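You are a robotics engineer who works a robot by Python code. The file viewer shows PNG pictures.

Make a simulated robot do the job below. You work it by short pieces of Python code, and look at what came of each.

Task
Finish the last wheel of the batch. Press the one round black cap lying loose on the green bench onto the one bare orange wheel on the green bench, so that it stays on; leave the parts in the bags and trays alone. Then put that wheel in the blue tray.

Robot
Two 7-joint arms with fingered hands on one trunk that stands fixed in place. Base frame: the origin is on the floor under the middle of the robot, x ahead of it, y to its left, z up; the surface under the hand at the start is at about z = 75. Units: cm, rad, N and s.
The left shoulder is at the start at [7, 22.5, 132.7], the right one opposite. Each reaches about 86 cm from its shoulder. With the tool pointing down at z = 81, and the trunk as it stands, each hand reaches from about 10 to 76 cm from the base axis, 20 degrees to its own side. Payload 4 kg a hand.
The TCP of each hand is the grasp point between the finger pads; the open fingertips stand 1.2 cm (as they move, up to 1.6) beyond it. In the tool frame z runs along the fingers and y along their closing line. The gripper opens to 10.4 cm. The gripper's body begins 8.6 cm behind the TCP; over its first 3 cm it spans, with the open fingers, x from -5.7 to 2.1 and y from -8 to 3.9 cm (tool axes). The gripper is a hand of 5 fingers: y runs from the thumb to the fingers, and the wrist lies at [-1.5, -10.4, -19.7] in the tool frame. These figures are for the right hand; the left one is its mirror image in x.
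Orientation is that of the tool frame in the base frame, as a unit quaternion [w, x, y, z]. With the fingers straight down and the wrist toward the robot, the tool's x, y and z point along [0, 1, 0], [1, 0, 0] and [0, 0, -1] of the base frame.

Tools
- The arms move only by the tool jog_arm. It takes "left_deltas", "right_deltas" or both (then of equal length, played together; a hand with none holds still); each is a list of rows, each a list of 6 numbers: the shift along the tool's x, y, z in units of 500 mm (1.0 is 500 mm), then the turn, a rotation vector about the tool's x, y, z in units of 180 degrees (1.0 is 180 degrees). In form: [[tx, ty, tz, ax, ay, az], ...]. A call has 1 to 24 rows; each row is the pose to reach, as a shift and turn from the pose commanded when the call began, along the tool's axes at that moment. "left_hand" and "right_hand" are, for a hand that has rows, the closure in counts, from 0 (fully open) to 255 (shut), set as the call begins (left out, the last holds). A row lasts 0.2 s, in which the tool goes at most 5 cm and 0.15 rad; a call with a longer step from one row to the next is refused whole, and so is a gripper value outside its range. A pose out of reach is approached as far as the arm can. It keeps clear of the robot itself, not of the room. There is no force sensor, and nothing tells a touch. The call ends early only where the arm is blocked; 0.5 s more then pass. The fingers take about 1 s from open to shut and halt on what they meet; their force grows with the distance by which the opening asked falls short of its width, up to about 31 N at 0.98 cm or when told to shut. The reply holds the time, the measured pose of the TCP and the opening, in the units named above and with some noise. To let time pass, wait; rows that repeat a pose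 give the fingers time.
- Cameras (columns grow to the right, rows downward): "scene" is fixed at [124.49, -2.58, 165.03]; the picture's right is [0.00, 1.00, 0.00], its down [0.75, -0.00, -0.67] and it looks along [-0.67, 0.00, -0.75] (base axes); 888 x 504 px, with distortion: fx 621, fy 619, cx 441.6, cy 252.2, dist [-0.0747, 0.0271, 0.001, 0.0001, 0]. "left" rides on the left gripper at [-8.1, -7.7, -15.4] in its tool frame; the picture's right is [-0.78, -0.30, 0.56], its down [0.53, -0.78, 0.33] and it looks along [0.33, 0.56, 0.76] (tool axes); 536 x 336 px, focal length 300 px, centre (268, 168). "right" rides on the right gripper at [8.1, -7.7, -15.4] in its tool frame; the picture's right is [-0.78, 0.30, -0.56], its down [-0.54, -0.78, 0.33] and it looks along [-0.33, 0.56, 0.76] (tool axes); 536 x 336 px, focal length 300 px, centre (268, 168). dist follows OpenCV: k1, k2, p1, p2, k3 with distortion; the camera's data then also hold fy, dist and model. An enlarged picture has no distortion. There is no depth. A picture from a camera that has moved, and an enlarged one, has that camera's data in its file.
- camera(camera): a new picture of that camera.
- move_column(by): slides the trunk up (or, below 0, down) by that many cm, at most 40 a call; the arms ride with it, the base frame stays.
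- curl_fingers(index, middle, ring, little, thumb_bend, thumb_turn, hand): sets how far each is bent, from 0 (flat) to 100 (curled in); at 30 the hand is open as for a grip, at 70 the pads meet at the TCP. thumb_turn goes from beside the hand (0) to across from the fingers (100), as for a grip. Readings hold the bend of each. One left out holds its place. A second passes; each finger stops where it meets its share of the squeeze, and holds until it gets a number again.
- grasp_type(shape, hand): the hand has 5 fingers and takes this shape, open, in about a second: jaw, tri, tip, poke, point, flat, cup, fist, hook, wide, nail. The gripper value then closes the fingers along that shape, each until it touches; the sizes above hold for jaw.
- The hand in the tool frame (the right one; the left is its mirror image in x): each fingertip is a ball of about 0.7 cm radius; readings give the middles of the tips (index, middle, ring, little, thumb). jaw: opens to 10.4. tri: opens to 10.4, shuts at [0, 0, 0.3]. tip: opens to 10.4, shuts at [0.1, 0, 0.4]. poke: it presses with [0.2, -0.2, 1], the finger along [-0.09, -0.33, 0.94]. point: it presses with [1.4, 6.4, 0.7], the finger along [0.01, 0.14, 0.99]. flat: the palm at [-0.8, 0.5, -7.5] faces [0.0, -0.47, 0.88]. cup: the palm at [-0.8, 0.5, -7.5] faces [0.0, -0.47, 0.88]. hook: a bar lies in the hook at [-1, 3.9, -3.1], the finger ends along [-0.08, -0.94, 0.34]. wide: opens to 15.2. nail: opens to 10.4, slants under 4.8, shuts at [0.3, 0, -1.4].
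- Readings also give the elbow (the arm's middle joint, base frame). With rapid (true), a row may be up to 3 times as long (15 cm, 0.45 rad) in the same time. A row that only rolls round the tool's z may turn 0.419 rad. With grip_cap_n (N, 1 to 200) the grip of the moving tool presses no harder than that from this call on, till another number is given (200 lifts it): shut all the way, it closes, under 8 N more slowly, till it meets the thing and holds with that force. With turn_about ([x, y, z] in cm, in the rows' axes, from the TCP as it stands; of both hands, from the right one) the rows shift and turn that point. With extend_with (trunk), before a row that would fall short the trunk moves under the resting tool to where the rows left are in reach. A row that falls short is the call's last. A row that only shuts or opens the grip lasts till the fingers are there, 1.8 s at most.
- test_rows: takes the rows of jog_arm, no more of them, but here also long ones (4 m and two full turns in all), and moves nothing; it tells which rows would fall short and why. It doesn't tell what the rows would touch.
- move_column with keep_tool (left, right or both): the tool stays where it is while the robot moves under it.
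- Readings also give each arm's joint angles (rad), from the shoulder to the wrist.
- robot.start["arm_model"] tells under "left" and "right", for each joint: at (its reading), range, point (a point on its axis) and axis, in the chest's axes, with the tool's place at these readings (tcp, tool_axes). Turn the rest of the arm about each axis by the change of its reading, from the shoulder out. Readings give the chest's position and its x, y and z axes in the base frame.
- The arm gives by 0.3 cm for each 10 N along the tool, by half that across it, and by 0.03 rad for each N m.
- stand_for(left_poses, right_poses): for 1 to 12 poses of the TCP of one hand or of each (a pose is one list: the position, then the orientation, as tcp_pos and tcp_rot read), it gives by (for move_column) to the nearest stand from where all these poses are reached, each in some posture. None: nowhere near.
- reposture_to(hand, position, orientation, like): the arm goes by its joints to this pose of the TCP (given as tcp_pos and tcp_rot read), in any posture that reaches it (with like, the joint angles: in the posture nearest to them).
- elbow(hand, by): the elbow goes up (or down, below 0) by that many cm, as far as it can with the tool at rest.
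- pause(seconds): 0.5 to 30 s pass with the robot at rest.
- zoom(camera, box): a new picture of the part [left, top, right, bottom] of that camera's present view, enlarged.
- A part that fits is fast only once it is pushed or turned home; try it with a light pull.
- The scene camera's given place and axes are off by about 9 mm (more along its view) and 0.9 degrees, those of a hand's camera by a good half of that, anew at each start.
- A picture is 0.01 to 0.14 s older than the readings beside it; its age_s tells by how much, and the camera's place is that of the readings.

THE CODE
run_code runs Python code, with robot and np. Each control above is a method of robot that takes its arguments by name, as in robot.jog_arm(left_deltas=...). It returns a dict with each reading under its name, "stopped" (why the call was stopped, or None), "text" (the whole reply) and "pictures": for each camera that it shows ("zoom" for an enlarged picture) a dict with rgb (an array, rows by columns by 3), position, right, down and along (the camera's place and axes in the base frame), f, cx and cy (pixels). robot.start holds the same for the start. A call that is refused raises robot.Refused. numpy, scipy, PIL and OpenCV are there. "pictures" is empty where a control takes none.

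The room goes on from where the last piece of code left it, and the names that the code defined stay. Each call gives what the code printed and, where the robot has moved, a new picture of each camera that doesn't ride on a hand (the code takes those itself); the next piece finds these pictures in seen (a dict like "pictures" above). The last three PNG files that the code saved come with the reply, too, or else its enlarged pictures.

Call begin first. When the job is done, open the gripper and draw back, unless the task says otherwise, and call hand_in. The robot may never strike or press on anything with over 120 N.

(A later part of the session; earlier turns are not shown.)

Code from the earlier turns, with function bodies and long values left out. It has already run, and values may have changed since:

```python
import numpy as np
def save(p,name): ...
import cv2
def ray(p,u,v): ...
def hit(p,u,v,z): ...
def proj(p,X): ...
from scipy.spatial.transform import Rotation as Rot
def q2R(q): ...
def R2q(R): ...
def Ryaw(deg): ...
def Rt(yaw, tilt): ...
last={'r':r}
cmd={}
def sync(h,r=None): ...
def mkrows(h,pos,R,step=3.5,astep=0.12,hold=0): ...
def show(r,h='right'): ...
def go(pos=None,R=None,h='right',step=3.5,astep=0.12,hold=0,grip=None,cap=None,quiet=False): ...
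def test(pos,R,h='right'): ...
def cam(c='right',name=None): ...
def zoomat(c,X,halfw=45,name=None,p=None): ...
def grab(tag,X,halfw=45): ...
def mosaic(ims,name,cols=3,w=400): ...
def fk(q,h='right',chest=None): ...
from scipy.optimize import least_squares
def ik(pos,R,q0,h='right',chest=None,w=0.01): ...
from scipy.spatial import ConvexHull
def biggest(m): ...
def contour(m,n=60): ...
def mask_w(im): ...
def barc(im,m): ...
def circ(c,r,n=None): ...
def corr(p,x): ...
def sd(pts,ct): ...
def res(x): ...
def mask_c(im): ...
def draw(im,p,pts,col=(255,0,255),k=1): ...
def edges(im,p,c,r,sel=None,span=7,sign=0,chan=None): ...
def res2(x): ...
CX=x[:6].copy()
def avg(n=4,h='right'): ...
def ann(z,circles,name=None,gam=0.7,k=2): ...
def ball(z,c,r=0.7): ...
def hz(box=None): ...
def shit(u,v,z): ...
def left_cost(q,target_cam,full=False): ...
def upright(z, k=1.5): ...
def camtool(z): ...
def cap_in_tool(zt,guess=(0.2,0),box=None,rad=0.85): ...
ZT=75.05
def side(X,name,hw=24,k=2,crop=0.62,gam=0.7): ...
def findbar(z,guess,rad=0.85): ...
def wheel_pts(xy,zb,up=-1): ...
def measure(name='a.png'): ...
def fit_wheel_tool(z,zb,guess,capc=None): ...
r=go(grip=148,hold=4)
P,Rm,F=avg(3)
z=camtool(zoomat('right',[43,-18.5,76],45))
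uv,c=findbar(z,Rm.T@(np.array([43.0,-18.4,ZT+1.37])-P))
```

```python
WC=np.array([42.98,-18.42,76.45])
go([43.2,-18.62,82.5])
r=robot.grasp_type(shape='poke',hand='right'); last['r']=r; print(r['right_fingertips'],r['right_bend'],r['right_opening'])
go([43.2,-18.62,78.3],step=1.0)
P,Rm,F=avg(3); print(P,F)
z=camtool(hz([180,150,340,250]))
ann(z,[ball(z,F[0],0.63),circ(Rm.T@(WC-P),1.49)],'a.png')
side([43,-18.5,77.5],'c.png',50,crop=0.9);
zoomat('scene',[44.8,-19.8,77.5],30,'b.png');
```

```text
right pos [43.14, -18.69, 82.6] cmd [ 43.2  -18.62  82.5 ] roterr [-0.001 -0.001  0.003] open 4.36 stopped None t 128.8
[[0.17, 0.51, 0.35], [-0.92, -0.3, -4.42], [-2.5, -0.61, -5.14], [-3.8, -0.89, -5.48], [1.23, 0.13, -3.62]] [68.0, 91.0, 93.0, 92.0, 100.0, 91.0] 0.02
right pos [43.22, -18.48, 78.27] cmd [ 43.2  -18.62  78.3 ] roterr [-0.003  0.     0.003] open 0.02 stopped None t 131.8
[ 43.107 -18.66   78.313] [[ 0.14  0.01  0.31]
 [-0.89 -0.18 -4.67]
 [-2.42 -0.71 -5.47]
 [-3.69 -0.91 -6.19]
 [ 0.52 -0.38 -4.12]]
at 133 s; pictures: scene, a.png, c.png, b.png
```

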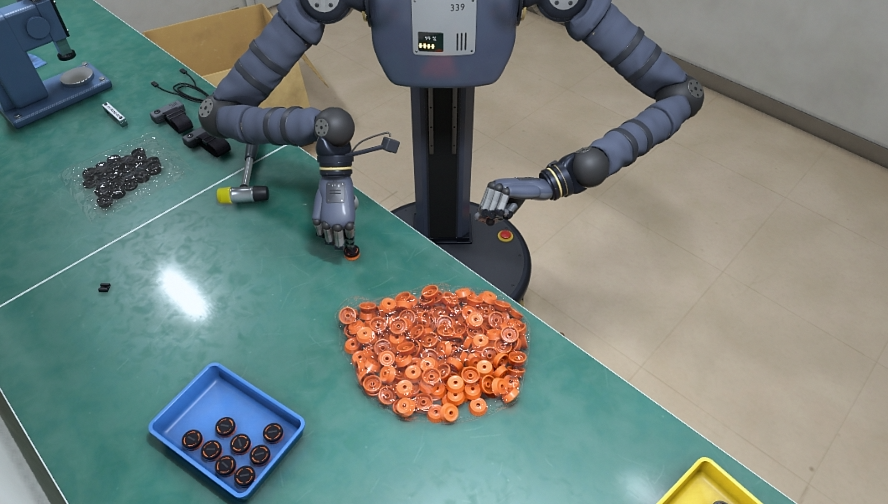

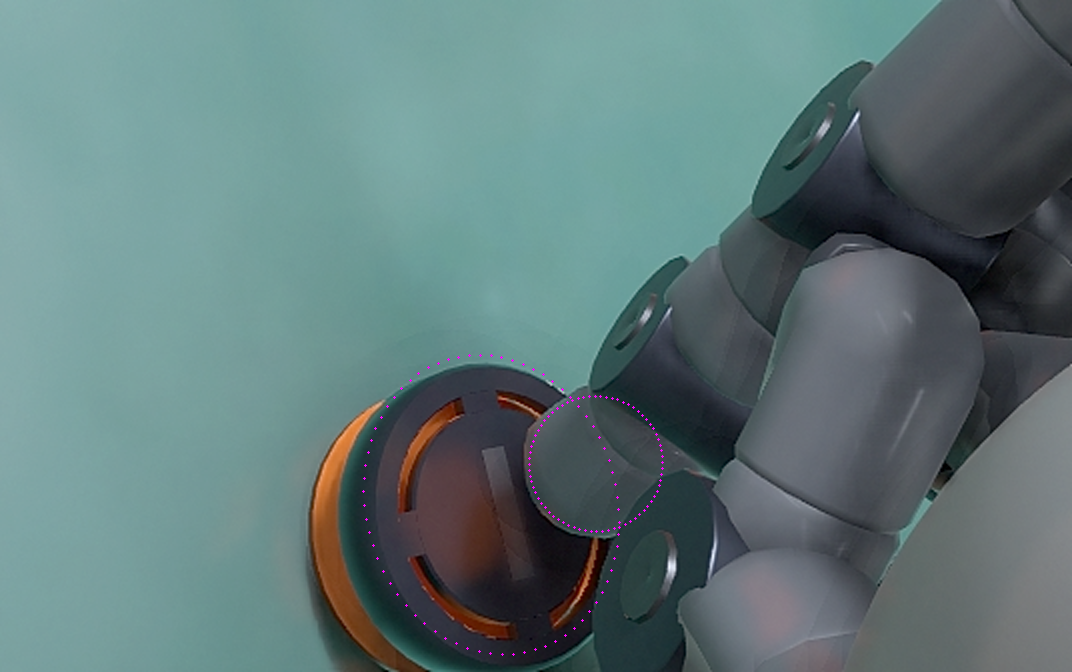

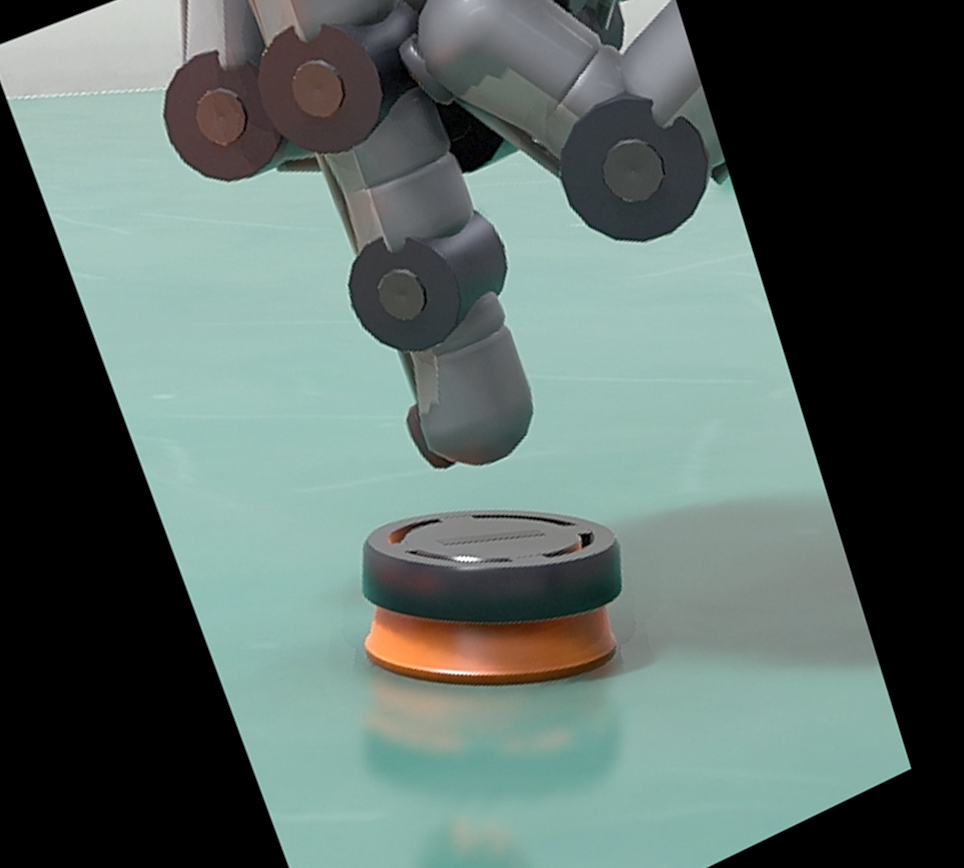

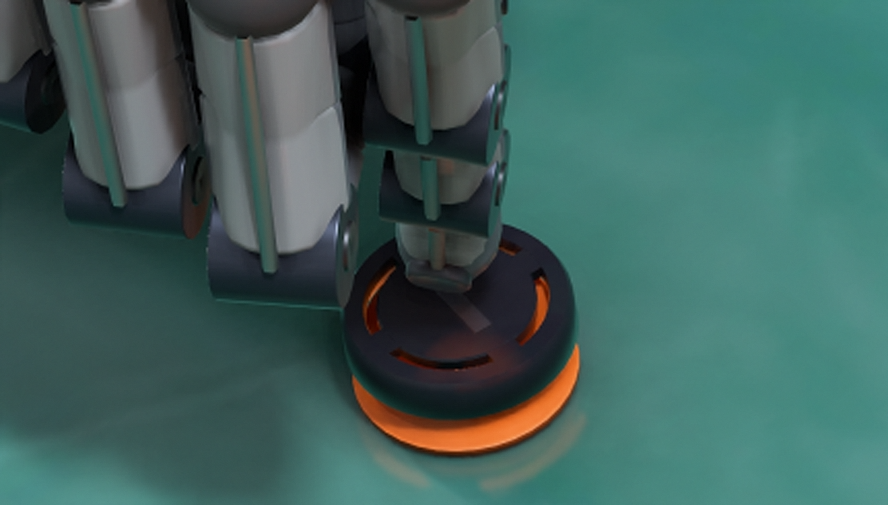

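```python
go([42.82,-18.57,77.8],step=0.4)
ims=[]
pL_=cam('left'); u,v=proj(pL_,[43,-18.5,76.6]); LBOX=[u-30,v-26,u+30,v+26]
def sidefix():
    z=upright(robot.zoom(camera='left',box=[float(a) for a in LBOX])['pictures']['zoom'],k=1.5); im=ann(z,[],None,k=1); n=im.shape[0]
    return im[int(n*.15):int(n*.85),int(n*.15):int(n*.85)].copy()
ims.append(sidefix())
for zz in [77.4,77.1,76.8]:
    r=go([42.82,-18.57,zz],step=0.15,hold=2); print(r['right_fingertips'][0],r['right_bend'])
    ims.append(sidefix())
mosaic(ims,'a.png',cols=2,w=500)
```

```text
right pos [42.8, -18.66, 77.74] cmd [ 42.82 -18.57  77.8 ] roterr [-0.003  0.     0.006] open 0.02 stopped None t 134.2
right pos [42.73, -18.52, 77.46] cmd [ 42.82 -18.57  77.4 ] roterr [-0.001 -0.001  0.003] open 0.02 stopped None t 135.3
[0.14, 0.01, 0.31] [71.0, 93.0, 95.0, 96.0, 100.0, 100.0]
right pos [42.75, -18.55, 77.43] cmd [ 42.82 -18.57  77.1 ] roterr [-0.001 -0.007  0.006] open 0.02 stopped None t 136.8
[0.19, -0.09, 0.3] [71.0, 93.0, 95.0, 96.0, 100.0, 100.0]
right pos [42.76, -18.53, 77.44] cmd [ 42.82 -18.57  76.8 ] roterr [ 0.    -0.011  0.006] open 0.02 stopped None t 138.3
[0.15, 0.04, 0.31] [71.0, 93.0, 95.0, 96.0, 100.0, 100.0]
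at 139 s; pictures: scene, a.png
```

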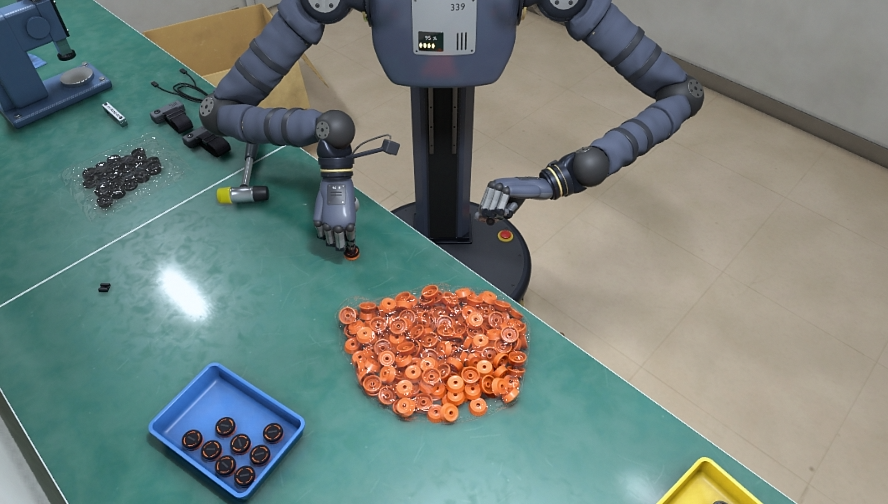

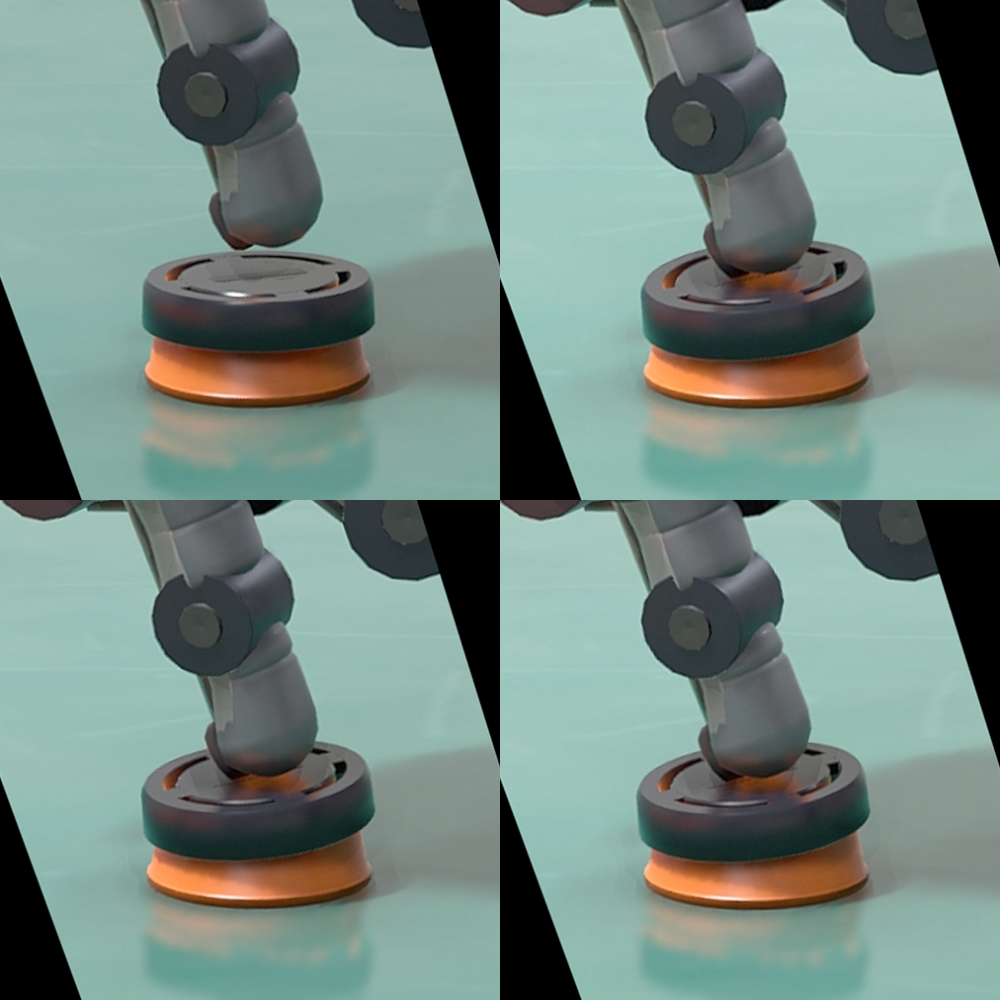

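```python
go([42.82,-18.57,77.5],step=0.2); ims=[sidefix()]
go([42.82,-18.57,79.5],step=0.5); ims.append(sidefix())
mosaic(ims,'a.png',cols=2,w=500)
go([42.82,-18.57,82],step=1)
zs=zoomat('scene',[44.8,-19.8,76.3],20,'b.png')
zt=zoomat('scene',[81.6,-35.8,76.8],25,'c.png')
```

```text
right pos [42.94, -18.45, 77.55] cmd [ 42.82 -18.57  77.5 ] roterr [-0.003  0.     0.003] open 0.02 stopped None t 140.6
right pos [42.82, -18.7, 79.42] cmd [ 42.82 -18.57  79.5 ] roterr [-0.004  0.001  0.003] open 0.02 stopped None t 141.9
right pos [42.76, -18.6, 81.97] cmd [ 42.82 -18.57  82.  ] roterr [-0.003  0.     0.003] open 0.02 stopped None t 142.9
at 143 s; pictures: scene, a.png, b.png, c.png
```

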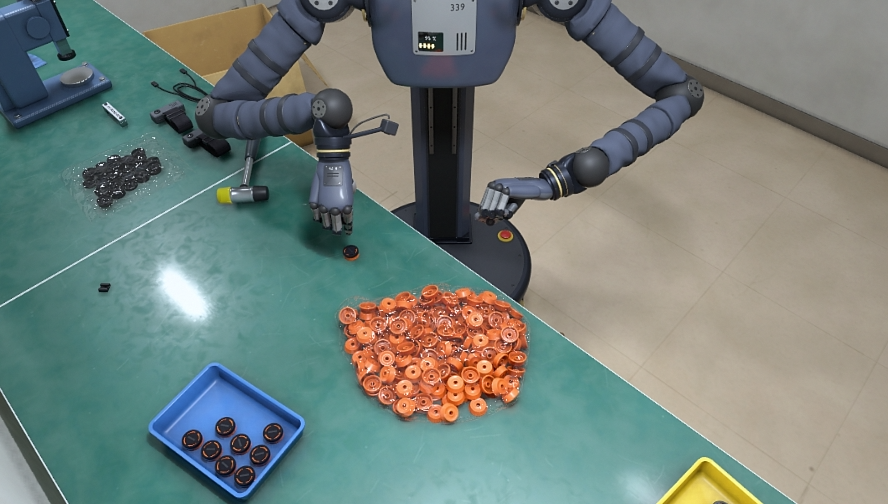

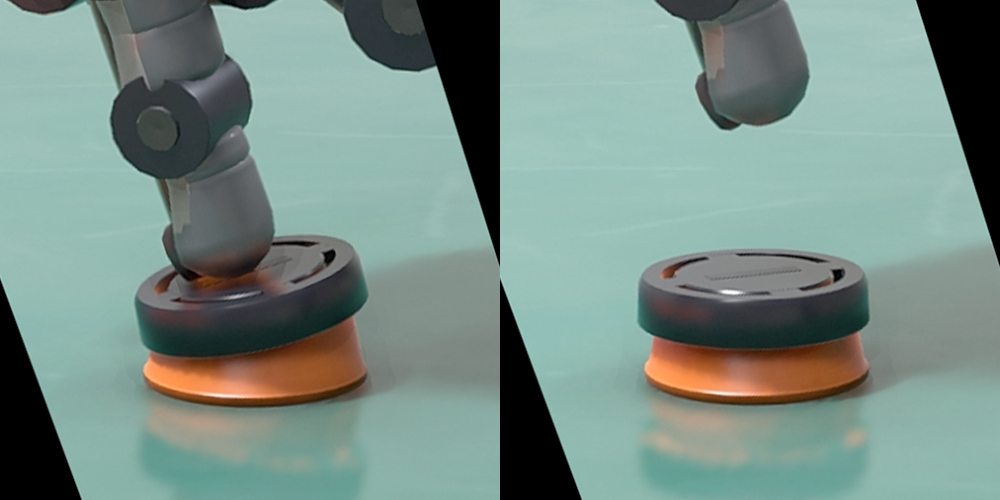

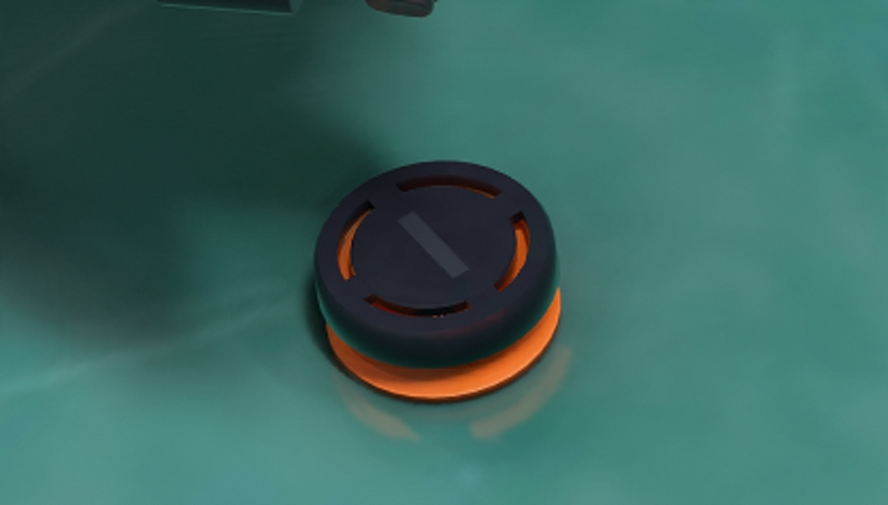

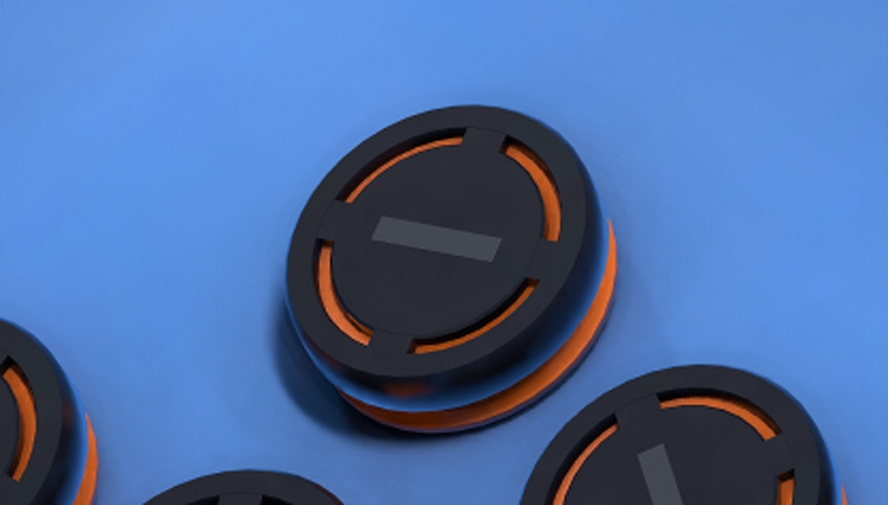

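```python
def fit_h(z,uvbar,ztop,name=None,roi=None):
    c=hit(z,*uvbar,ztop); uv,c=findbar(z,c)
    im=cv2.GaussianBlur(np.asarray(z['rgb']).astype(np.float32),(0,0),0.8)
    m=(im[...,0]-im[...,1]>25)&(im[...,0]>100)
    cm=np.zeros(m.shape,np.uint8); cv2.fillConvexPoly(cm,proj(z,circ(c,1.5)).astype(np.int32),1)
    big=np.zeros(m.shape,np.uint8); cv2.fillConvexPoly(big,cv2.convexHull(proj(z,np.vstack([circ(c,1.7),circ(c-[0,0,1.6],1.65)])).astype(np.int32)),1)
    m&=(cm==0)&(big>0)
    pts=np.argwhere(m)[:,::-1]+0.5; hull=pts[ConvexHull(pts).vertices]
    s=least_squares(lambda a: sd(proj(z,circ(c-[a[1],a[2],a[0]],1.51)),hull).tolist()+[a[1]*300,a[2]*300],[1.2,0,0],loss='cauchy')
    if name: ann(z,[circ(c,1.49),circ(c-[0,0,s.x[0]],1.51)],name,k=1)
    return s.x,c
print('mine',fit_h(zs,(433,245),76.45,'a.png'))
print('done',fit_h(zt,(437,239),76.5,'b.png'))
for X in [(83.8,-40.5,77),(82.5,-28.2,77)]:
    z=zoomat('scene',X,25); print(fit_h(z,proj(z,X),76.5))
```

```text
mine (array([ 1.223,  0.   , -0.001]), array([ 44.805, -19.916,  76.45 ]))
done (array([ 1.08,  0.  , -0.  ]), array([ 81.331, -36.032,  76.5  ]))
(array([ 1.159, -0.   ,  0.025]), array([ 83.534, -40.728,  76.5  ]))
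(array([ 1.06 , -0.   ,  0.001]), array([ 82.277, -28.398,  76.5  ]))
at 143 s; pictures: a.png, b.png
```

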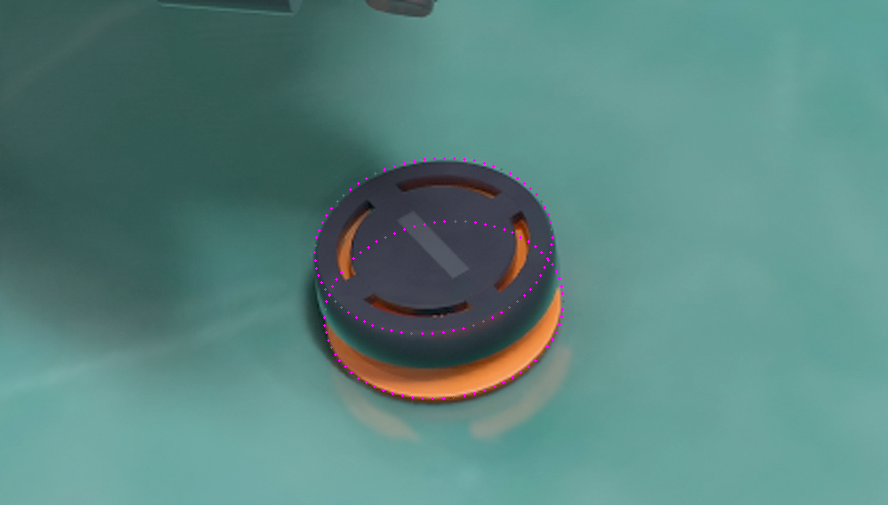

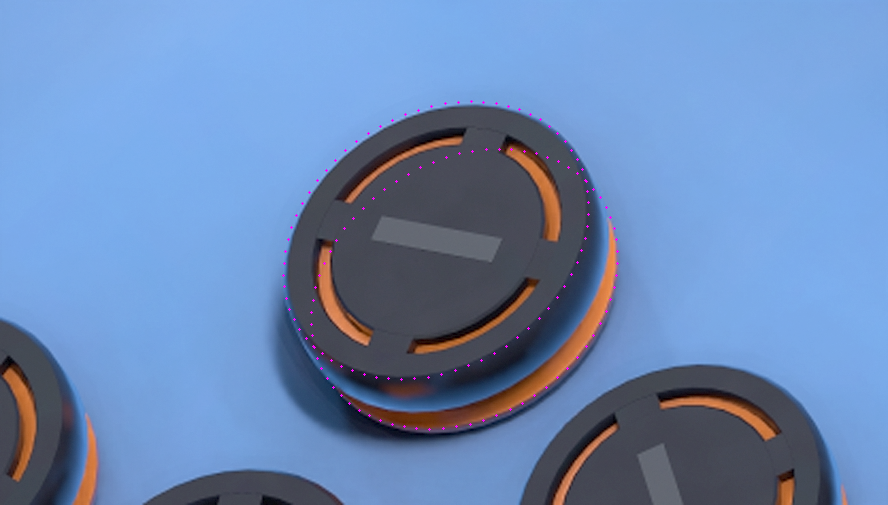

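```python
dfin=np.array([-0.09,-0.375,0.92]); dfin/=np.linalg.norm(dfin)
def Rpoke(yaw):
    Rb=Ryaw(yaw); v=Rb@dfin; ax=np.cross(v,[0,0,-1.]); ang=np.arcsin(np.linalg.norm(ax))
    return Rot.from_rotvec(ax/np.linalg.norm(ax)*ang).as_matrix()@Rb
qn=np.array(last['r']['right_joint angles']); print(qn,last['r']['chest position'])
for yaw in [0,15,30,45]:
    for dz in [0,8]:
        ch=np.array(last['r']['chest position'])+[0,0,dz]
        for zz in [77,81]:
            q,e=ik(np.array([43,-18.5,zz]),Rpoke(yaw),qn,chest=ch); print(yaw,dz,zz,q,round(e,2),fk(q,chest=ch)[2][3])
```

```text
[ 0.473  0.833 -0.731  2.396  0.442 -1.639  1.012] [-0.04, -0.0, 111.0]
0 0 77 [ 0.087  0.941 -0.806  2.382 -0.26  -1.131  1.302] 0.0 [ 10.129 -48.325  90.621]
0 0 81 [ 0.148  0.961 -0.762  2.476 -0.143 -1.228  1.246] 0.0 [ 11.339 -48.755  91.41 ]
0 8 77 [ 0.014  0.87  -0.871  2.16  -0.466 -0.959  1.43 ] 0.0 [  8.545 -46.743  96.593]
0 8 81 [ 0.043  0.91  -0.841  2.276 -0.366 -1.042  1.362] 0.0 [  9.208 -47.641  97.665]
15 0 77 [ 0.029  1.069 -0.689  2.342 -0.059 -0.782  1.132] 0.0 [  8.989 -50.811  94.066]
15 0 81 [ 0.101  1.124 -0.665  2.432  0.062 -0.863  1.113] 0.0 [ 10.068 -51.726  95.881]
15 8 77 [-0.099  0.915 -0.672  2.125 -0.24  -0.605  1.127] 0.0 [  6.426 -47.89   97.846]
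15 8 81 [-0.036  0.999 -0.693  2.239 -0.16  -0.697  1.139] 0.0 [  7.798 -49.563 100.045]
30 0 77 [ 0.132  1.2   -0.748  2.255  0.235 -0.46   0.882] 0.0 [ 10.147 -52.763  98.1  ]
30 0 81 [ 0.208  1.27  -0.735  2.34   0.345 -0.518  0.879] 0.0 [ 10.679 -53.621 100.506]
30 8 77 [ 0.018  1.04  -0.749  2.047  0.095 -0.327  0.834] 0.0 [  8.742 -50.264 101.156]
30 8 81 [ 0.068  1.122 -0.752  2.157  0.153 -0.396  0.866] 0.0 [  9.468 -51.643 103.611]
45 0 77 [ 0.663  1.309 -1.281  2.134  0.877 -0.171  0.289] 0.0 [ 13.792 -53.878 103.183]
45 0 81 [ 0.421  1.327 -0.902  2.213  1.121 -0.313  0.084] 0.0 [ 11.96  -54.143 102.865]
45 8 77 [ 0.568  1.181 -1.347  1.937  0.286 -0.039  0.756] 0.0 [ 15.045 -52.279 107.166]
45 8 81 [ 0.699  1.253 -1.418  2.042  0.459 -0.087  0.656] 0.0 [ 15.018 -53.232 109.896]
at 143 s; pictures: none, as the robot has not moved
```

```python
RP=Rpoke(15)
TIP=np.array([0.14,0.01,0.31])
def tcp_for_tip(t,R): return np.array(t)-R@TIP
test(tcp_for_tip([42.98,-18.5,80.5],RP),RP)
r=go(tcp_for_tip([42.98,-18.5,80.5],RP),RP); print(r['right_joint angles'],r['right_elbow'])
go(tcp_for_tip([42.98,-18.5,77.7],RP),step=0.8)
P,Rm,F=avg(3); print(P,F[0],'tip',P+Rm@F[0])
z=corr(zoomat('right',WC+[0,0,0.5],50),CX)
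ann(z,[ball(z,P+Rm@F[0],0.63),circ(WC,1.49)],'a.png')
side([43,-18.5,77.0],'c.png',40,crop=0.9);
zoomat('scene',[44.8,-19.9,77.2],24,'b.png');
```

```text
every row is in reach
right fingertips at the last pose, as now bent (base frame): [[43.0, -18.4, 80.5], [41.3, -20.5, 84.9], [41.1, -22.2, 85.4], [41.0, -23.6, 85.8], [41.1, -18.9, 84.5]]
right pos [42.99, -18.67, 80.75] cmd [ 42.9  -18.69  80.77] roterr [-0.004 -0.002  0.002] open 0.02 stopped None t 144.2
[0.068, 1.119, -0.637, 2.426, 0.063, -0.852, 1.094] [9.68, -51.89, 95.85]
right pos [42.94, -18.78, 78.07] cmd [ 42.9  -18.69  77.97] roterr [-0.003  0.003 -0.   ] open 0.02 stopped None t 145.4
[ 43.023 -18.753  78.017] [0.15 0.08 0.35] tip [ 43.172 -18.528  77.736]
at 147 s; pictures: scene, a.png, c.png, b.png
```

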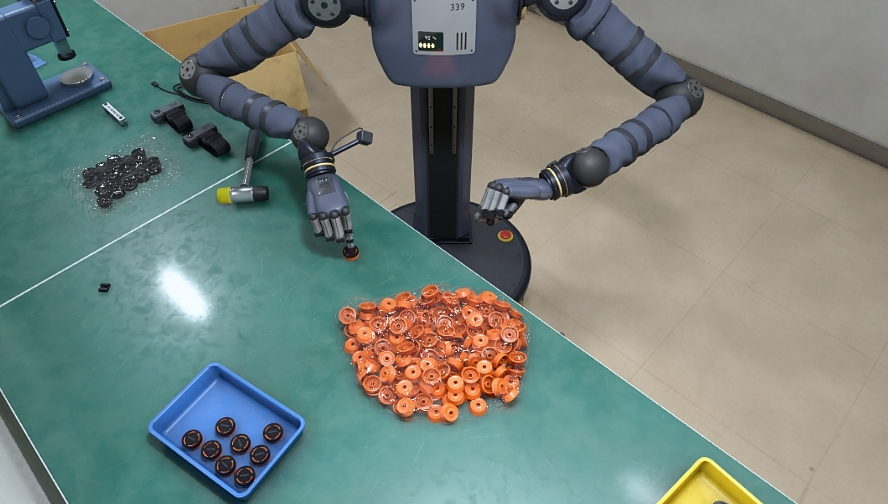

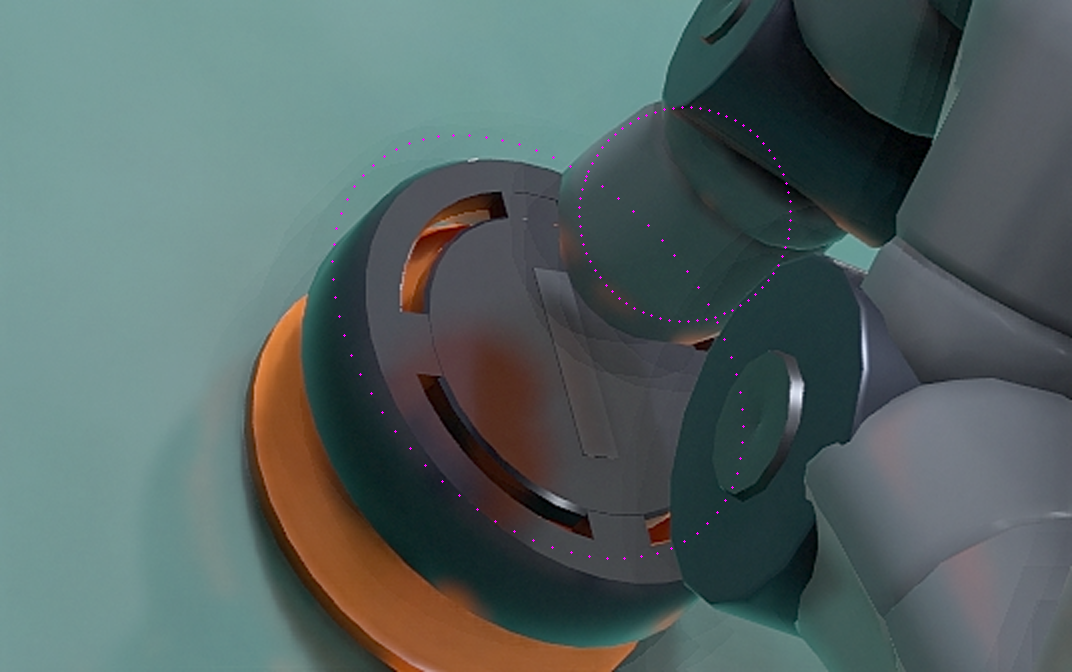

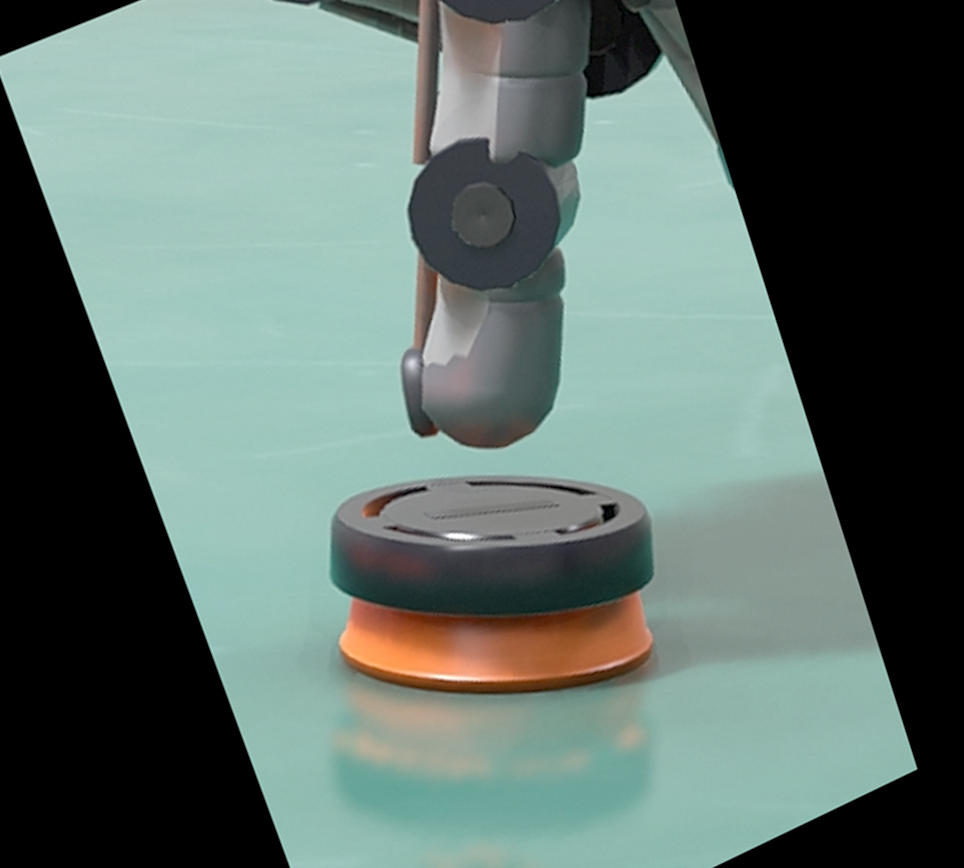

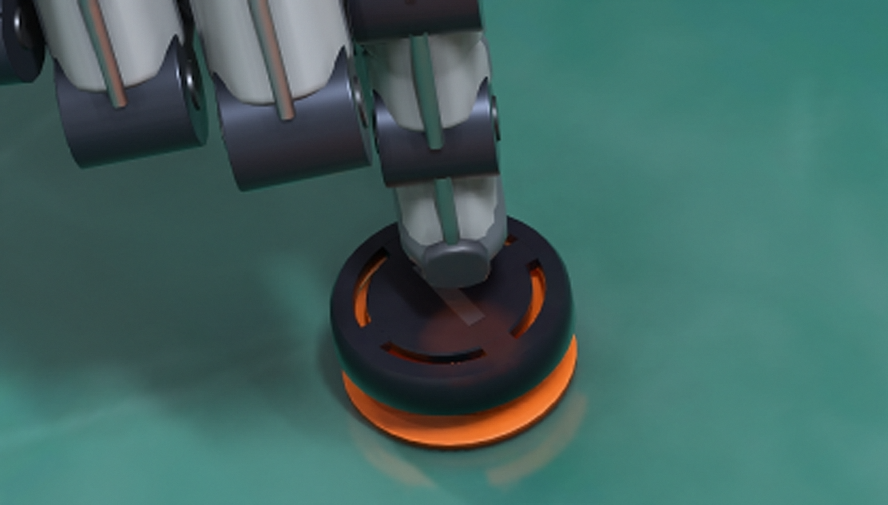

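```python
go(cmd['right'][0]+[0.01,-0.19,-0.42],step=0.3,hold=2)
side([43,-18.5,76.8],'c.png',30,crop=0.8);
zoomat('scene',[44.8,-19.9,77.0],20,'b.png');
```

```text
right pos [42.96, -18.94, 77.69] cmd [ 42.91 -18.88  77.55] roterr [-0.003  0.003 -0.   ] open 0.02 stopped None t 147.7
at 148 s; pictures: scene, c.png, b.png
```

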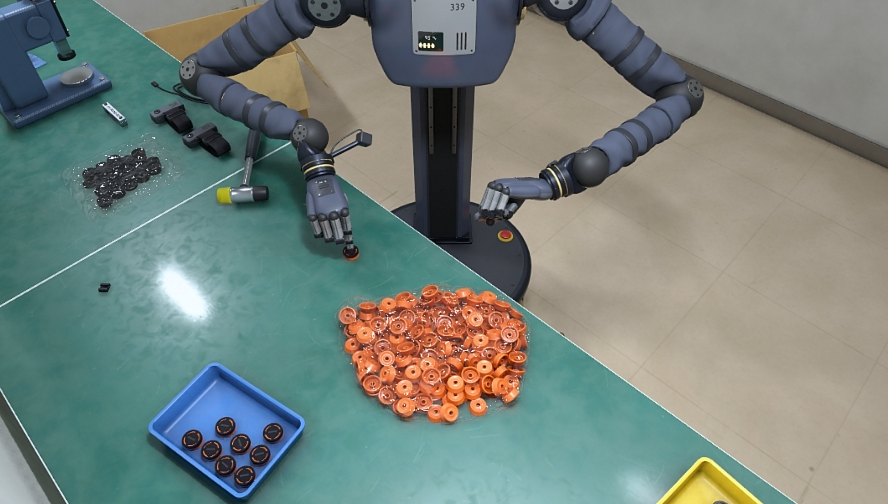

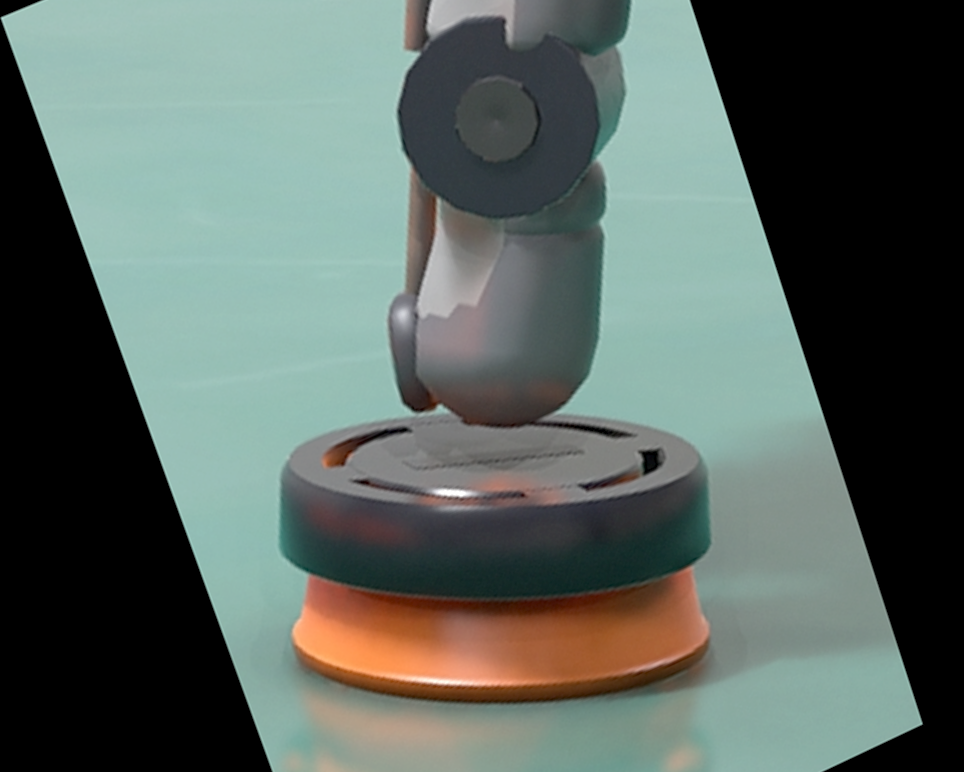

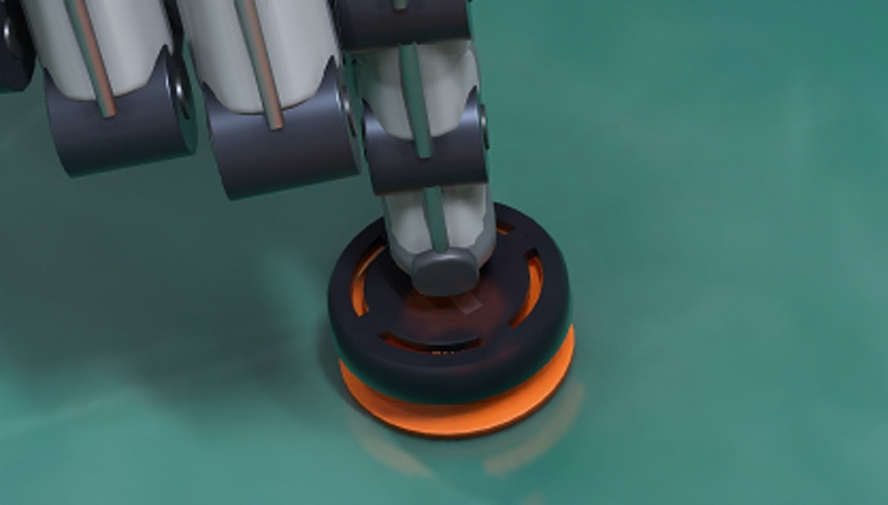

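```python
p_touch=cmd['right'][0]+[0.04,0,-0.25]
ims=[sidefix()]
for dz in [0.1,0.4,0.75]:
    r=go(p_touch+[0,0,-dz],step=0.15,hold=2); print(r['right_fingertips'][0],r['right_bend'])
    ims.append(sidefix())
mosaic(ims,'a.png',cols=2,w=500)
zoomat('scene',[44.8,-19.9,77.0],20,'b.png');
```

```text
right pos [43.05, -18.8, 77.24] cmd [ 42.95 -18.88  77.2 ] roterr [-0.002  0.002  0.003] open 0.02 stopped None t 148.9
[0.15, 0.08, 0.35] [71.0, 93.0, 95.0, 96.0, 100.0, 100.0]
right pos [42.96, -18.83, 77.2] cmd [ 42.95 -18.88  76.9 ] roterr [-0.001 -0.004  0.001] open 0.02 stopped None t 150.3
[0.24, 0.0, 0.3] [71.0, 93.0, 95.0, 96.0, 100.0, 100.0]
right pos [42.95, -18.8, 77.17] cmd [ 42.95 -18.88  76.55] roterr [-0.001 -0.007  0.002] open 0.02 stopped None t 151.4
[0.22, 0.08, 0.29] [70.0, 93.0, 95.0, 96.0, 100.0, 100.0]
at 151 s; pictures: scene, a.png, b.png
```

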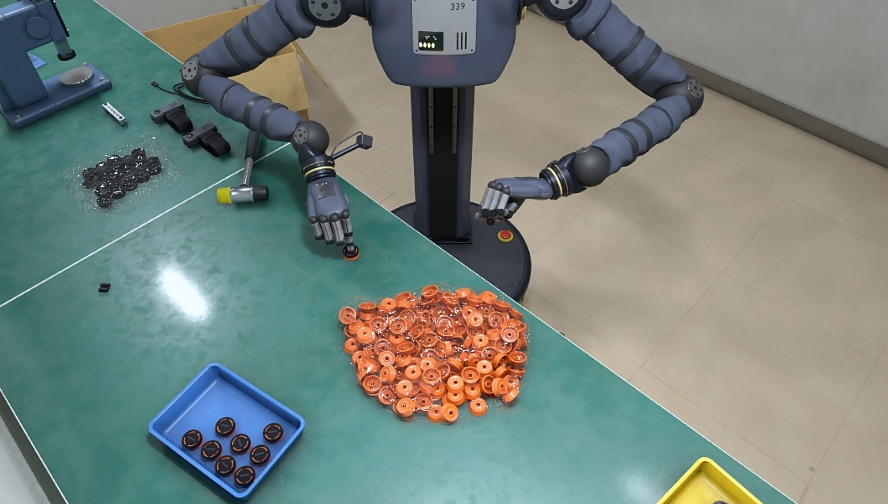

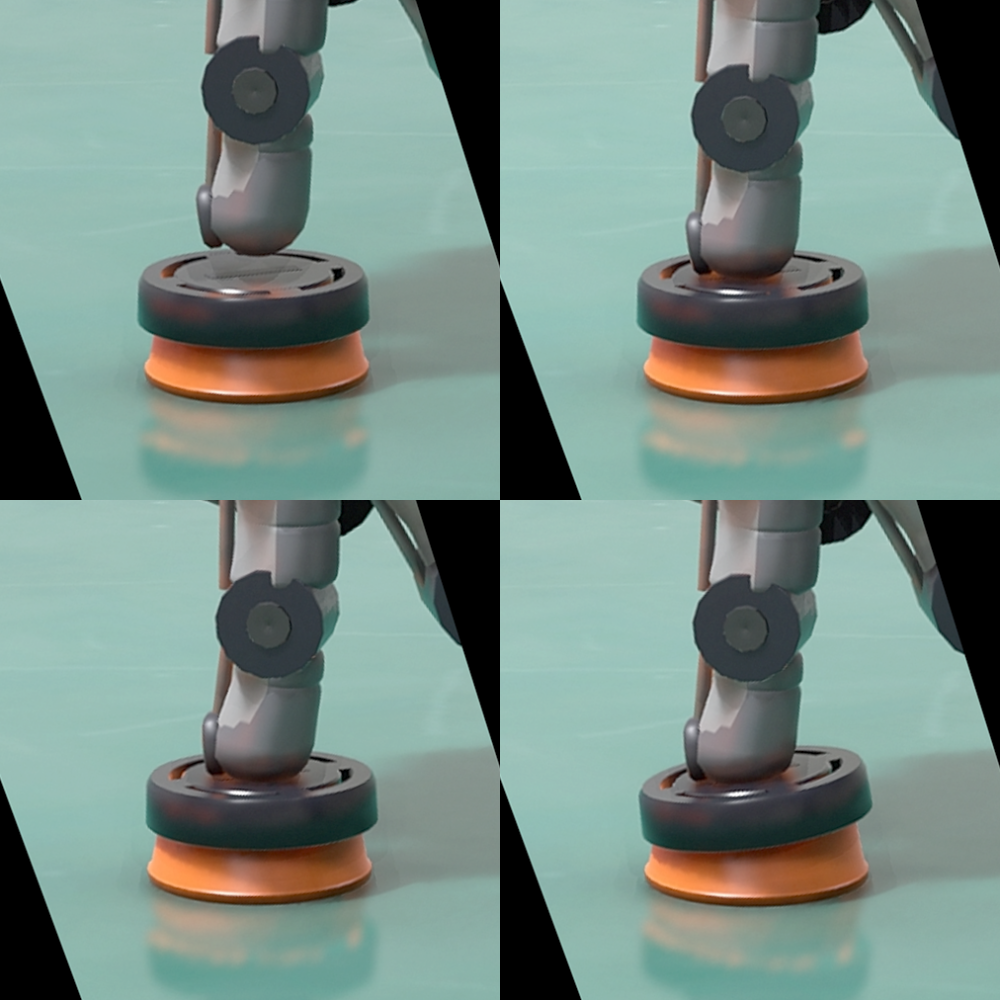

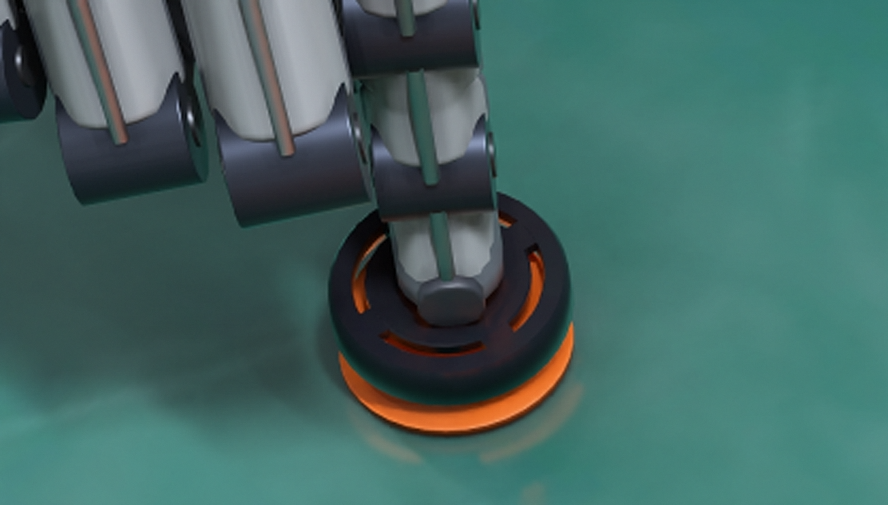

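```python
p_touch=p_touch+[-0.14,-0.06,0]
ims=[]
for dz in [0.8,1.15]:
    r=go(p_touch+[0,0,-dz],step=0.12,hold=2); print(r['right_fingertips'][0],r['right_bend'])
    ims.append(sidefix())
mosaic(ims,'a.png',cols=2,w=500)
zoomat('scene',[44.8,-19.9,77.0],20,'b.png');
```

```text
right pos [42.85, -18.77, 77.03] cmd [ 42.81 -18.94  76.5 ] roterr [-0.001 -0.007  0.002] open 0.02 stopped None t 152.4
[0.22, 0.08, 0.29] [70.0, 93.0, 95.0, 96.0, 100.0, 100.0]
right pos [42.7, -18.87, 77.21] cmd [ 42.81 -18.94  76.15] roterr [ 0.001 -0.011  0.002] open 0.02 stopped None t 153.9
[0.2, 0.17, 0.43] [70.0, 93.0, 95.0, 96.0, 100.0, 100.0]
at 154 s; pictures: scene, a.png, b.png
```

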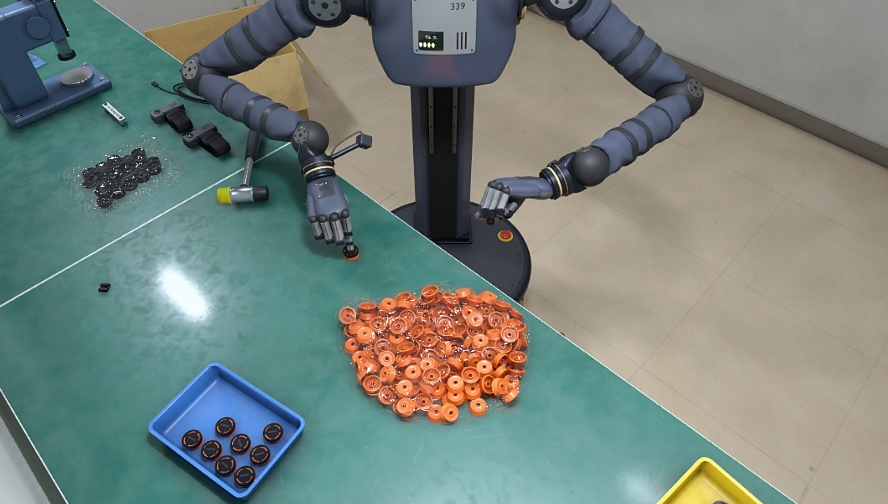

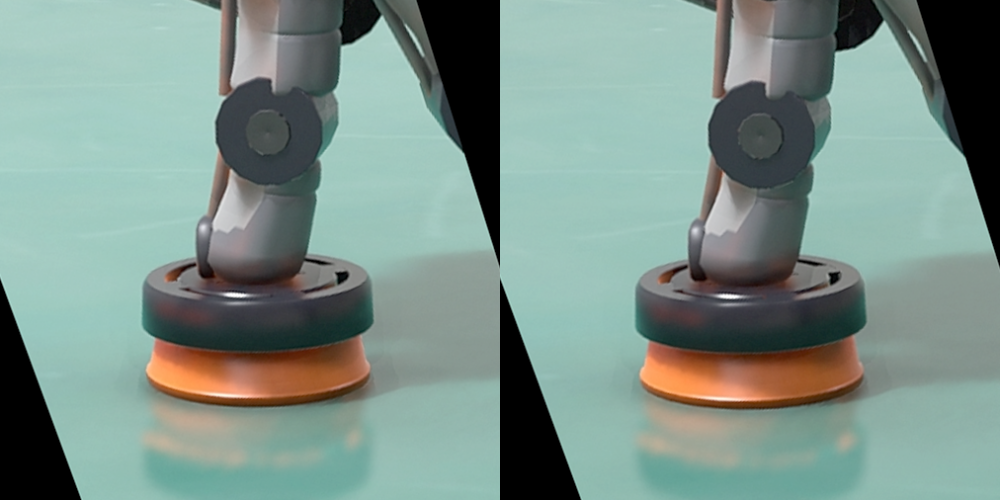

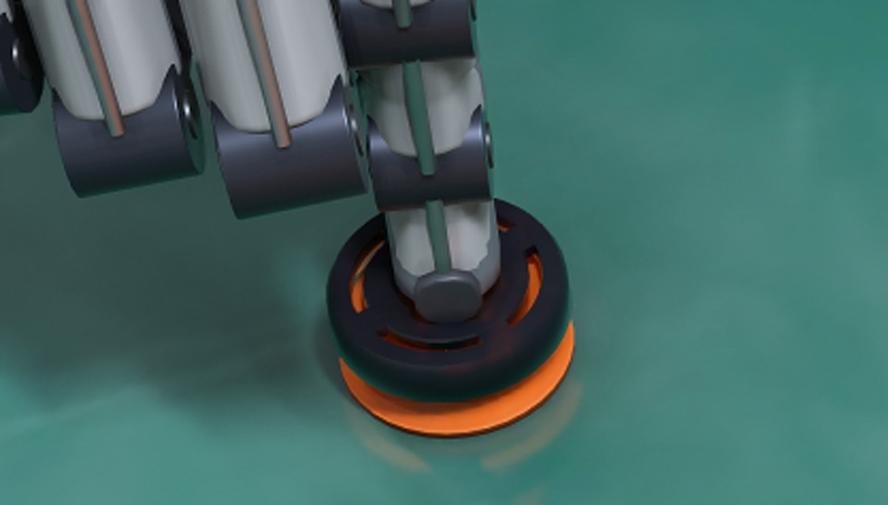

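```python
ims=[sidefix()]
for dz in [1.55]:
    r=go(p_touch+[0.03,0,-dz],step=0.12,hold=2); print(r['right_fingertips'][0],r['right_bend'])
    ims.append(sidefix())
mosaic(ims,'a.png',cols=2,w=500)
zoomat('scene',[44.8,-19.9,77.0],20,'b.png');
```

```text
right pos [42.66, -18.85, 77.17] cmd [ 42.84 -18.94  75.75] roterr [ 0.002 -0.017  0.003] open 0.02 stopped None t 155.3
[0.14, 0.32, 0.4] [69.0, 93.0, 95.0, 96.0, 100.0, 100.0]
at 155 s; pictures: scene, a.png, b.png
```

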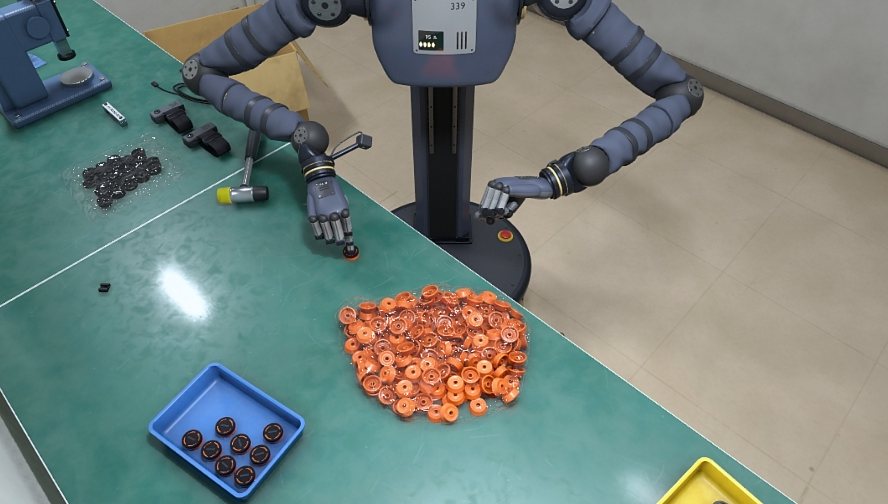

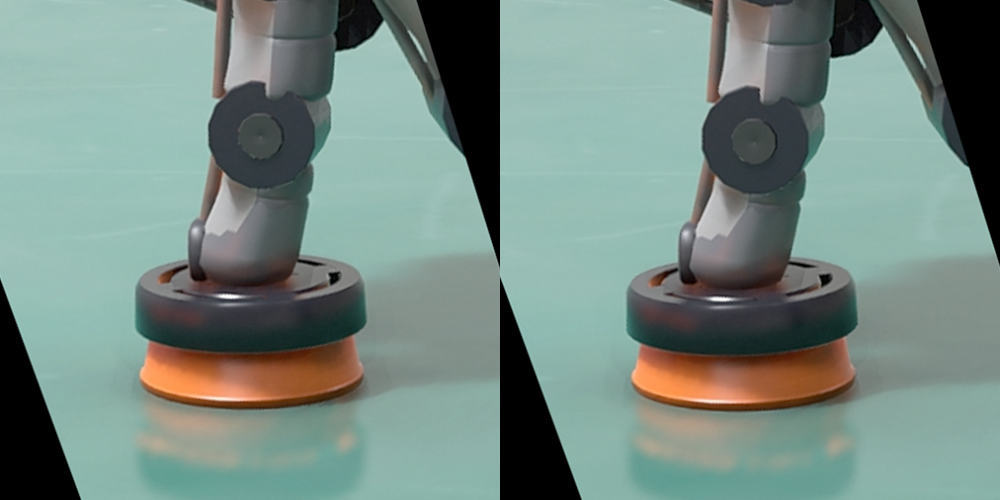

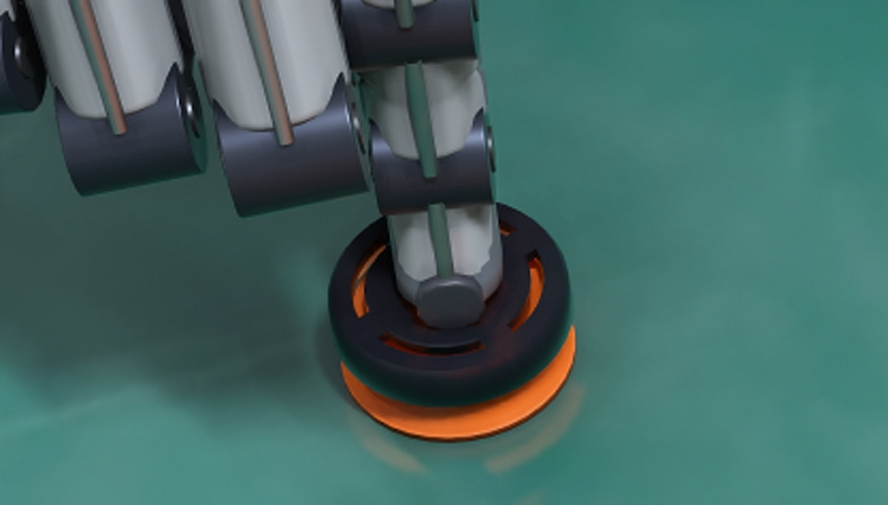

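```python
ims=[]
for dx,dz in [(0.2,1.65),(0.3,2.0)]:
    r=go(p_touch+[dx,dx*0.2,-dz],step=0.12,hold=2); print(r['right_fingertips'][0],r['right_bend'],r['chest position'])
    ims.append(sidefix())
mosaic(ims,'a.png',cols=2,w=500)
zoomat('scene',[44.8,-19.9,77.0],20,'b.png');
```

```text
right pos [42.74, -18.83, 77.16] cmd [ 43.01 -18.9   75.65] roterr [ 0.002 -0.02   0.005] open 0.02 stopped None t 156.3
[0.14, 0.32, 0.4] [68.0, 93.0, 95.0, 96.0, 100.0, 100.0] [-0.2, -0.02, 111.13]
right pos [42.98, -18.75, 77.02] cmd [ 43.11 -18.88  75.3 ] roterr [ 0.004 -0.024  0.006] open 0.02 stopped None t 157.8
[0.14, 0.32, 0.4] [69.0, 93.0, 95.0, 96.0, 100.0, 100.0] [-0.35, 0.07, 111.08]
at 158 s; pictures: scene, a.png, b.png
```

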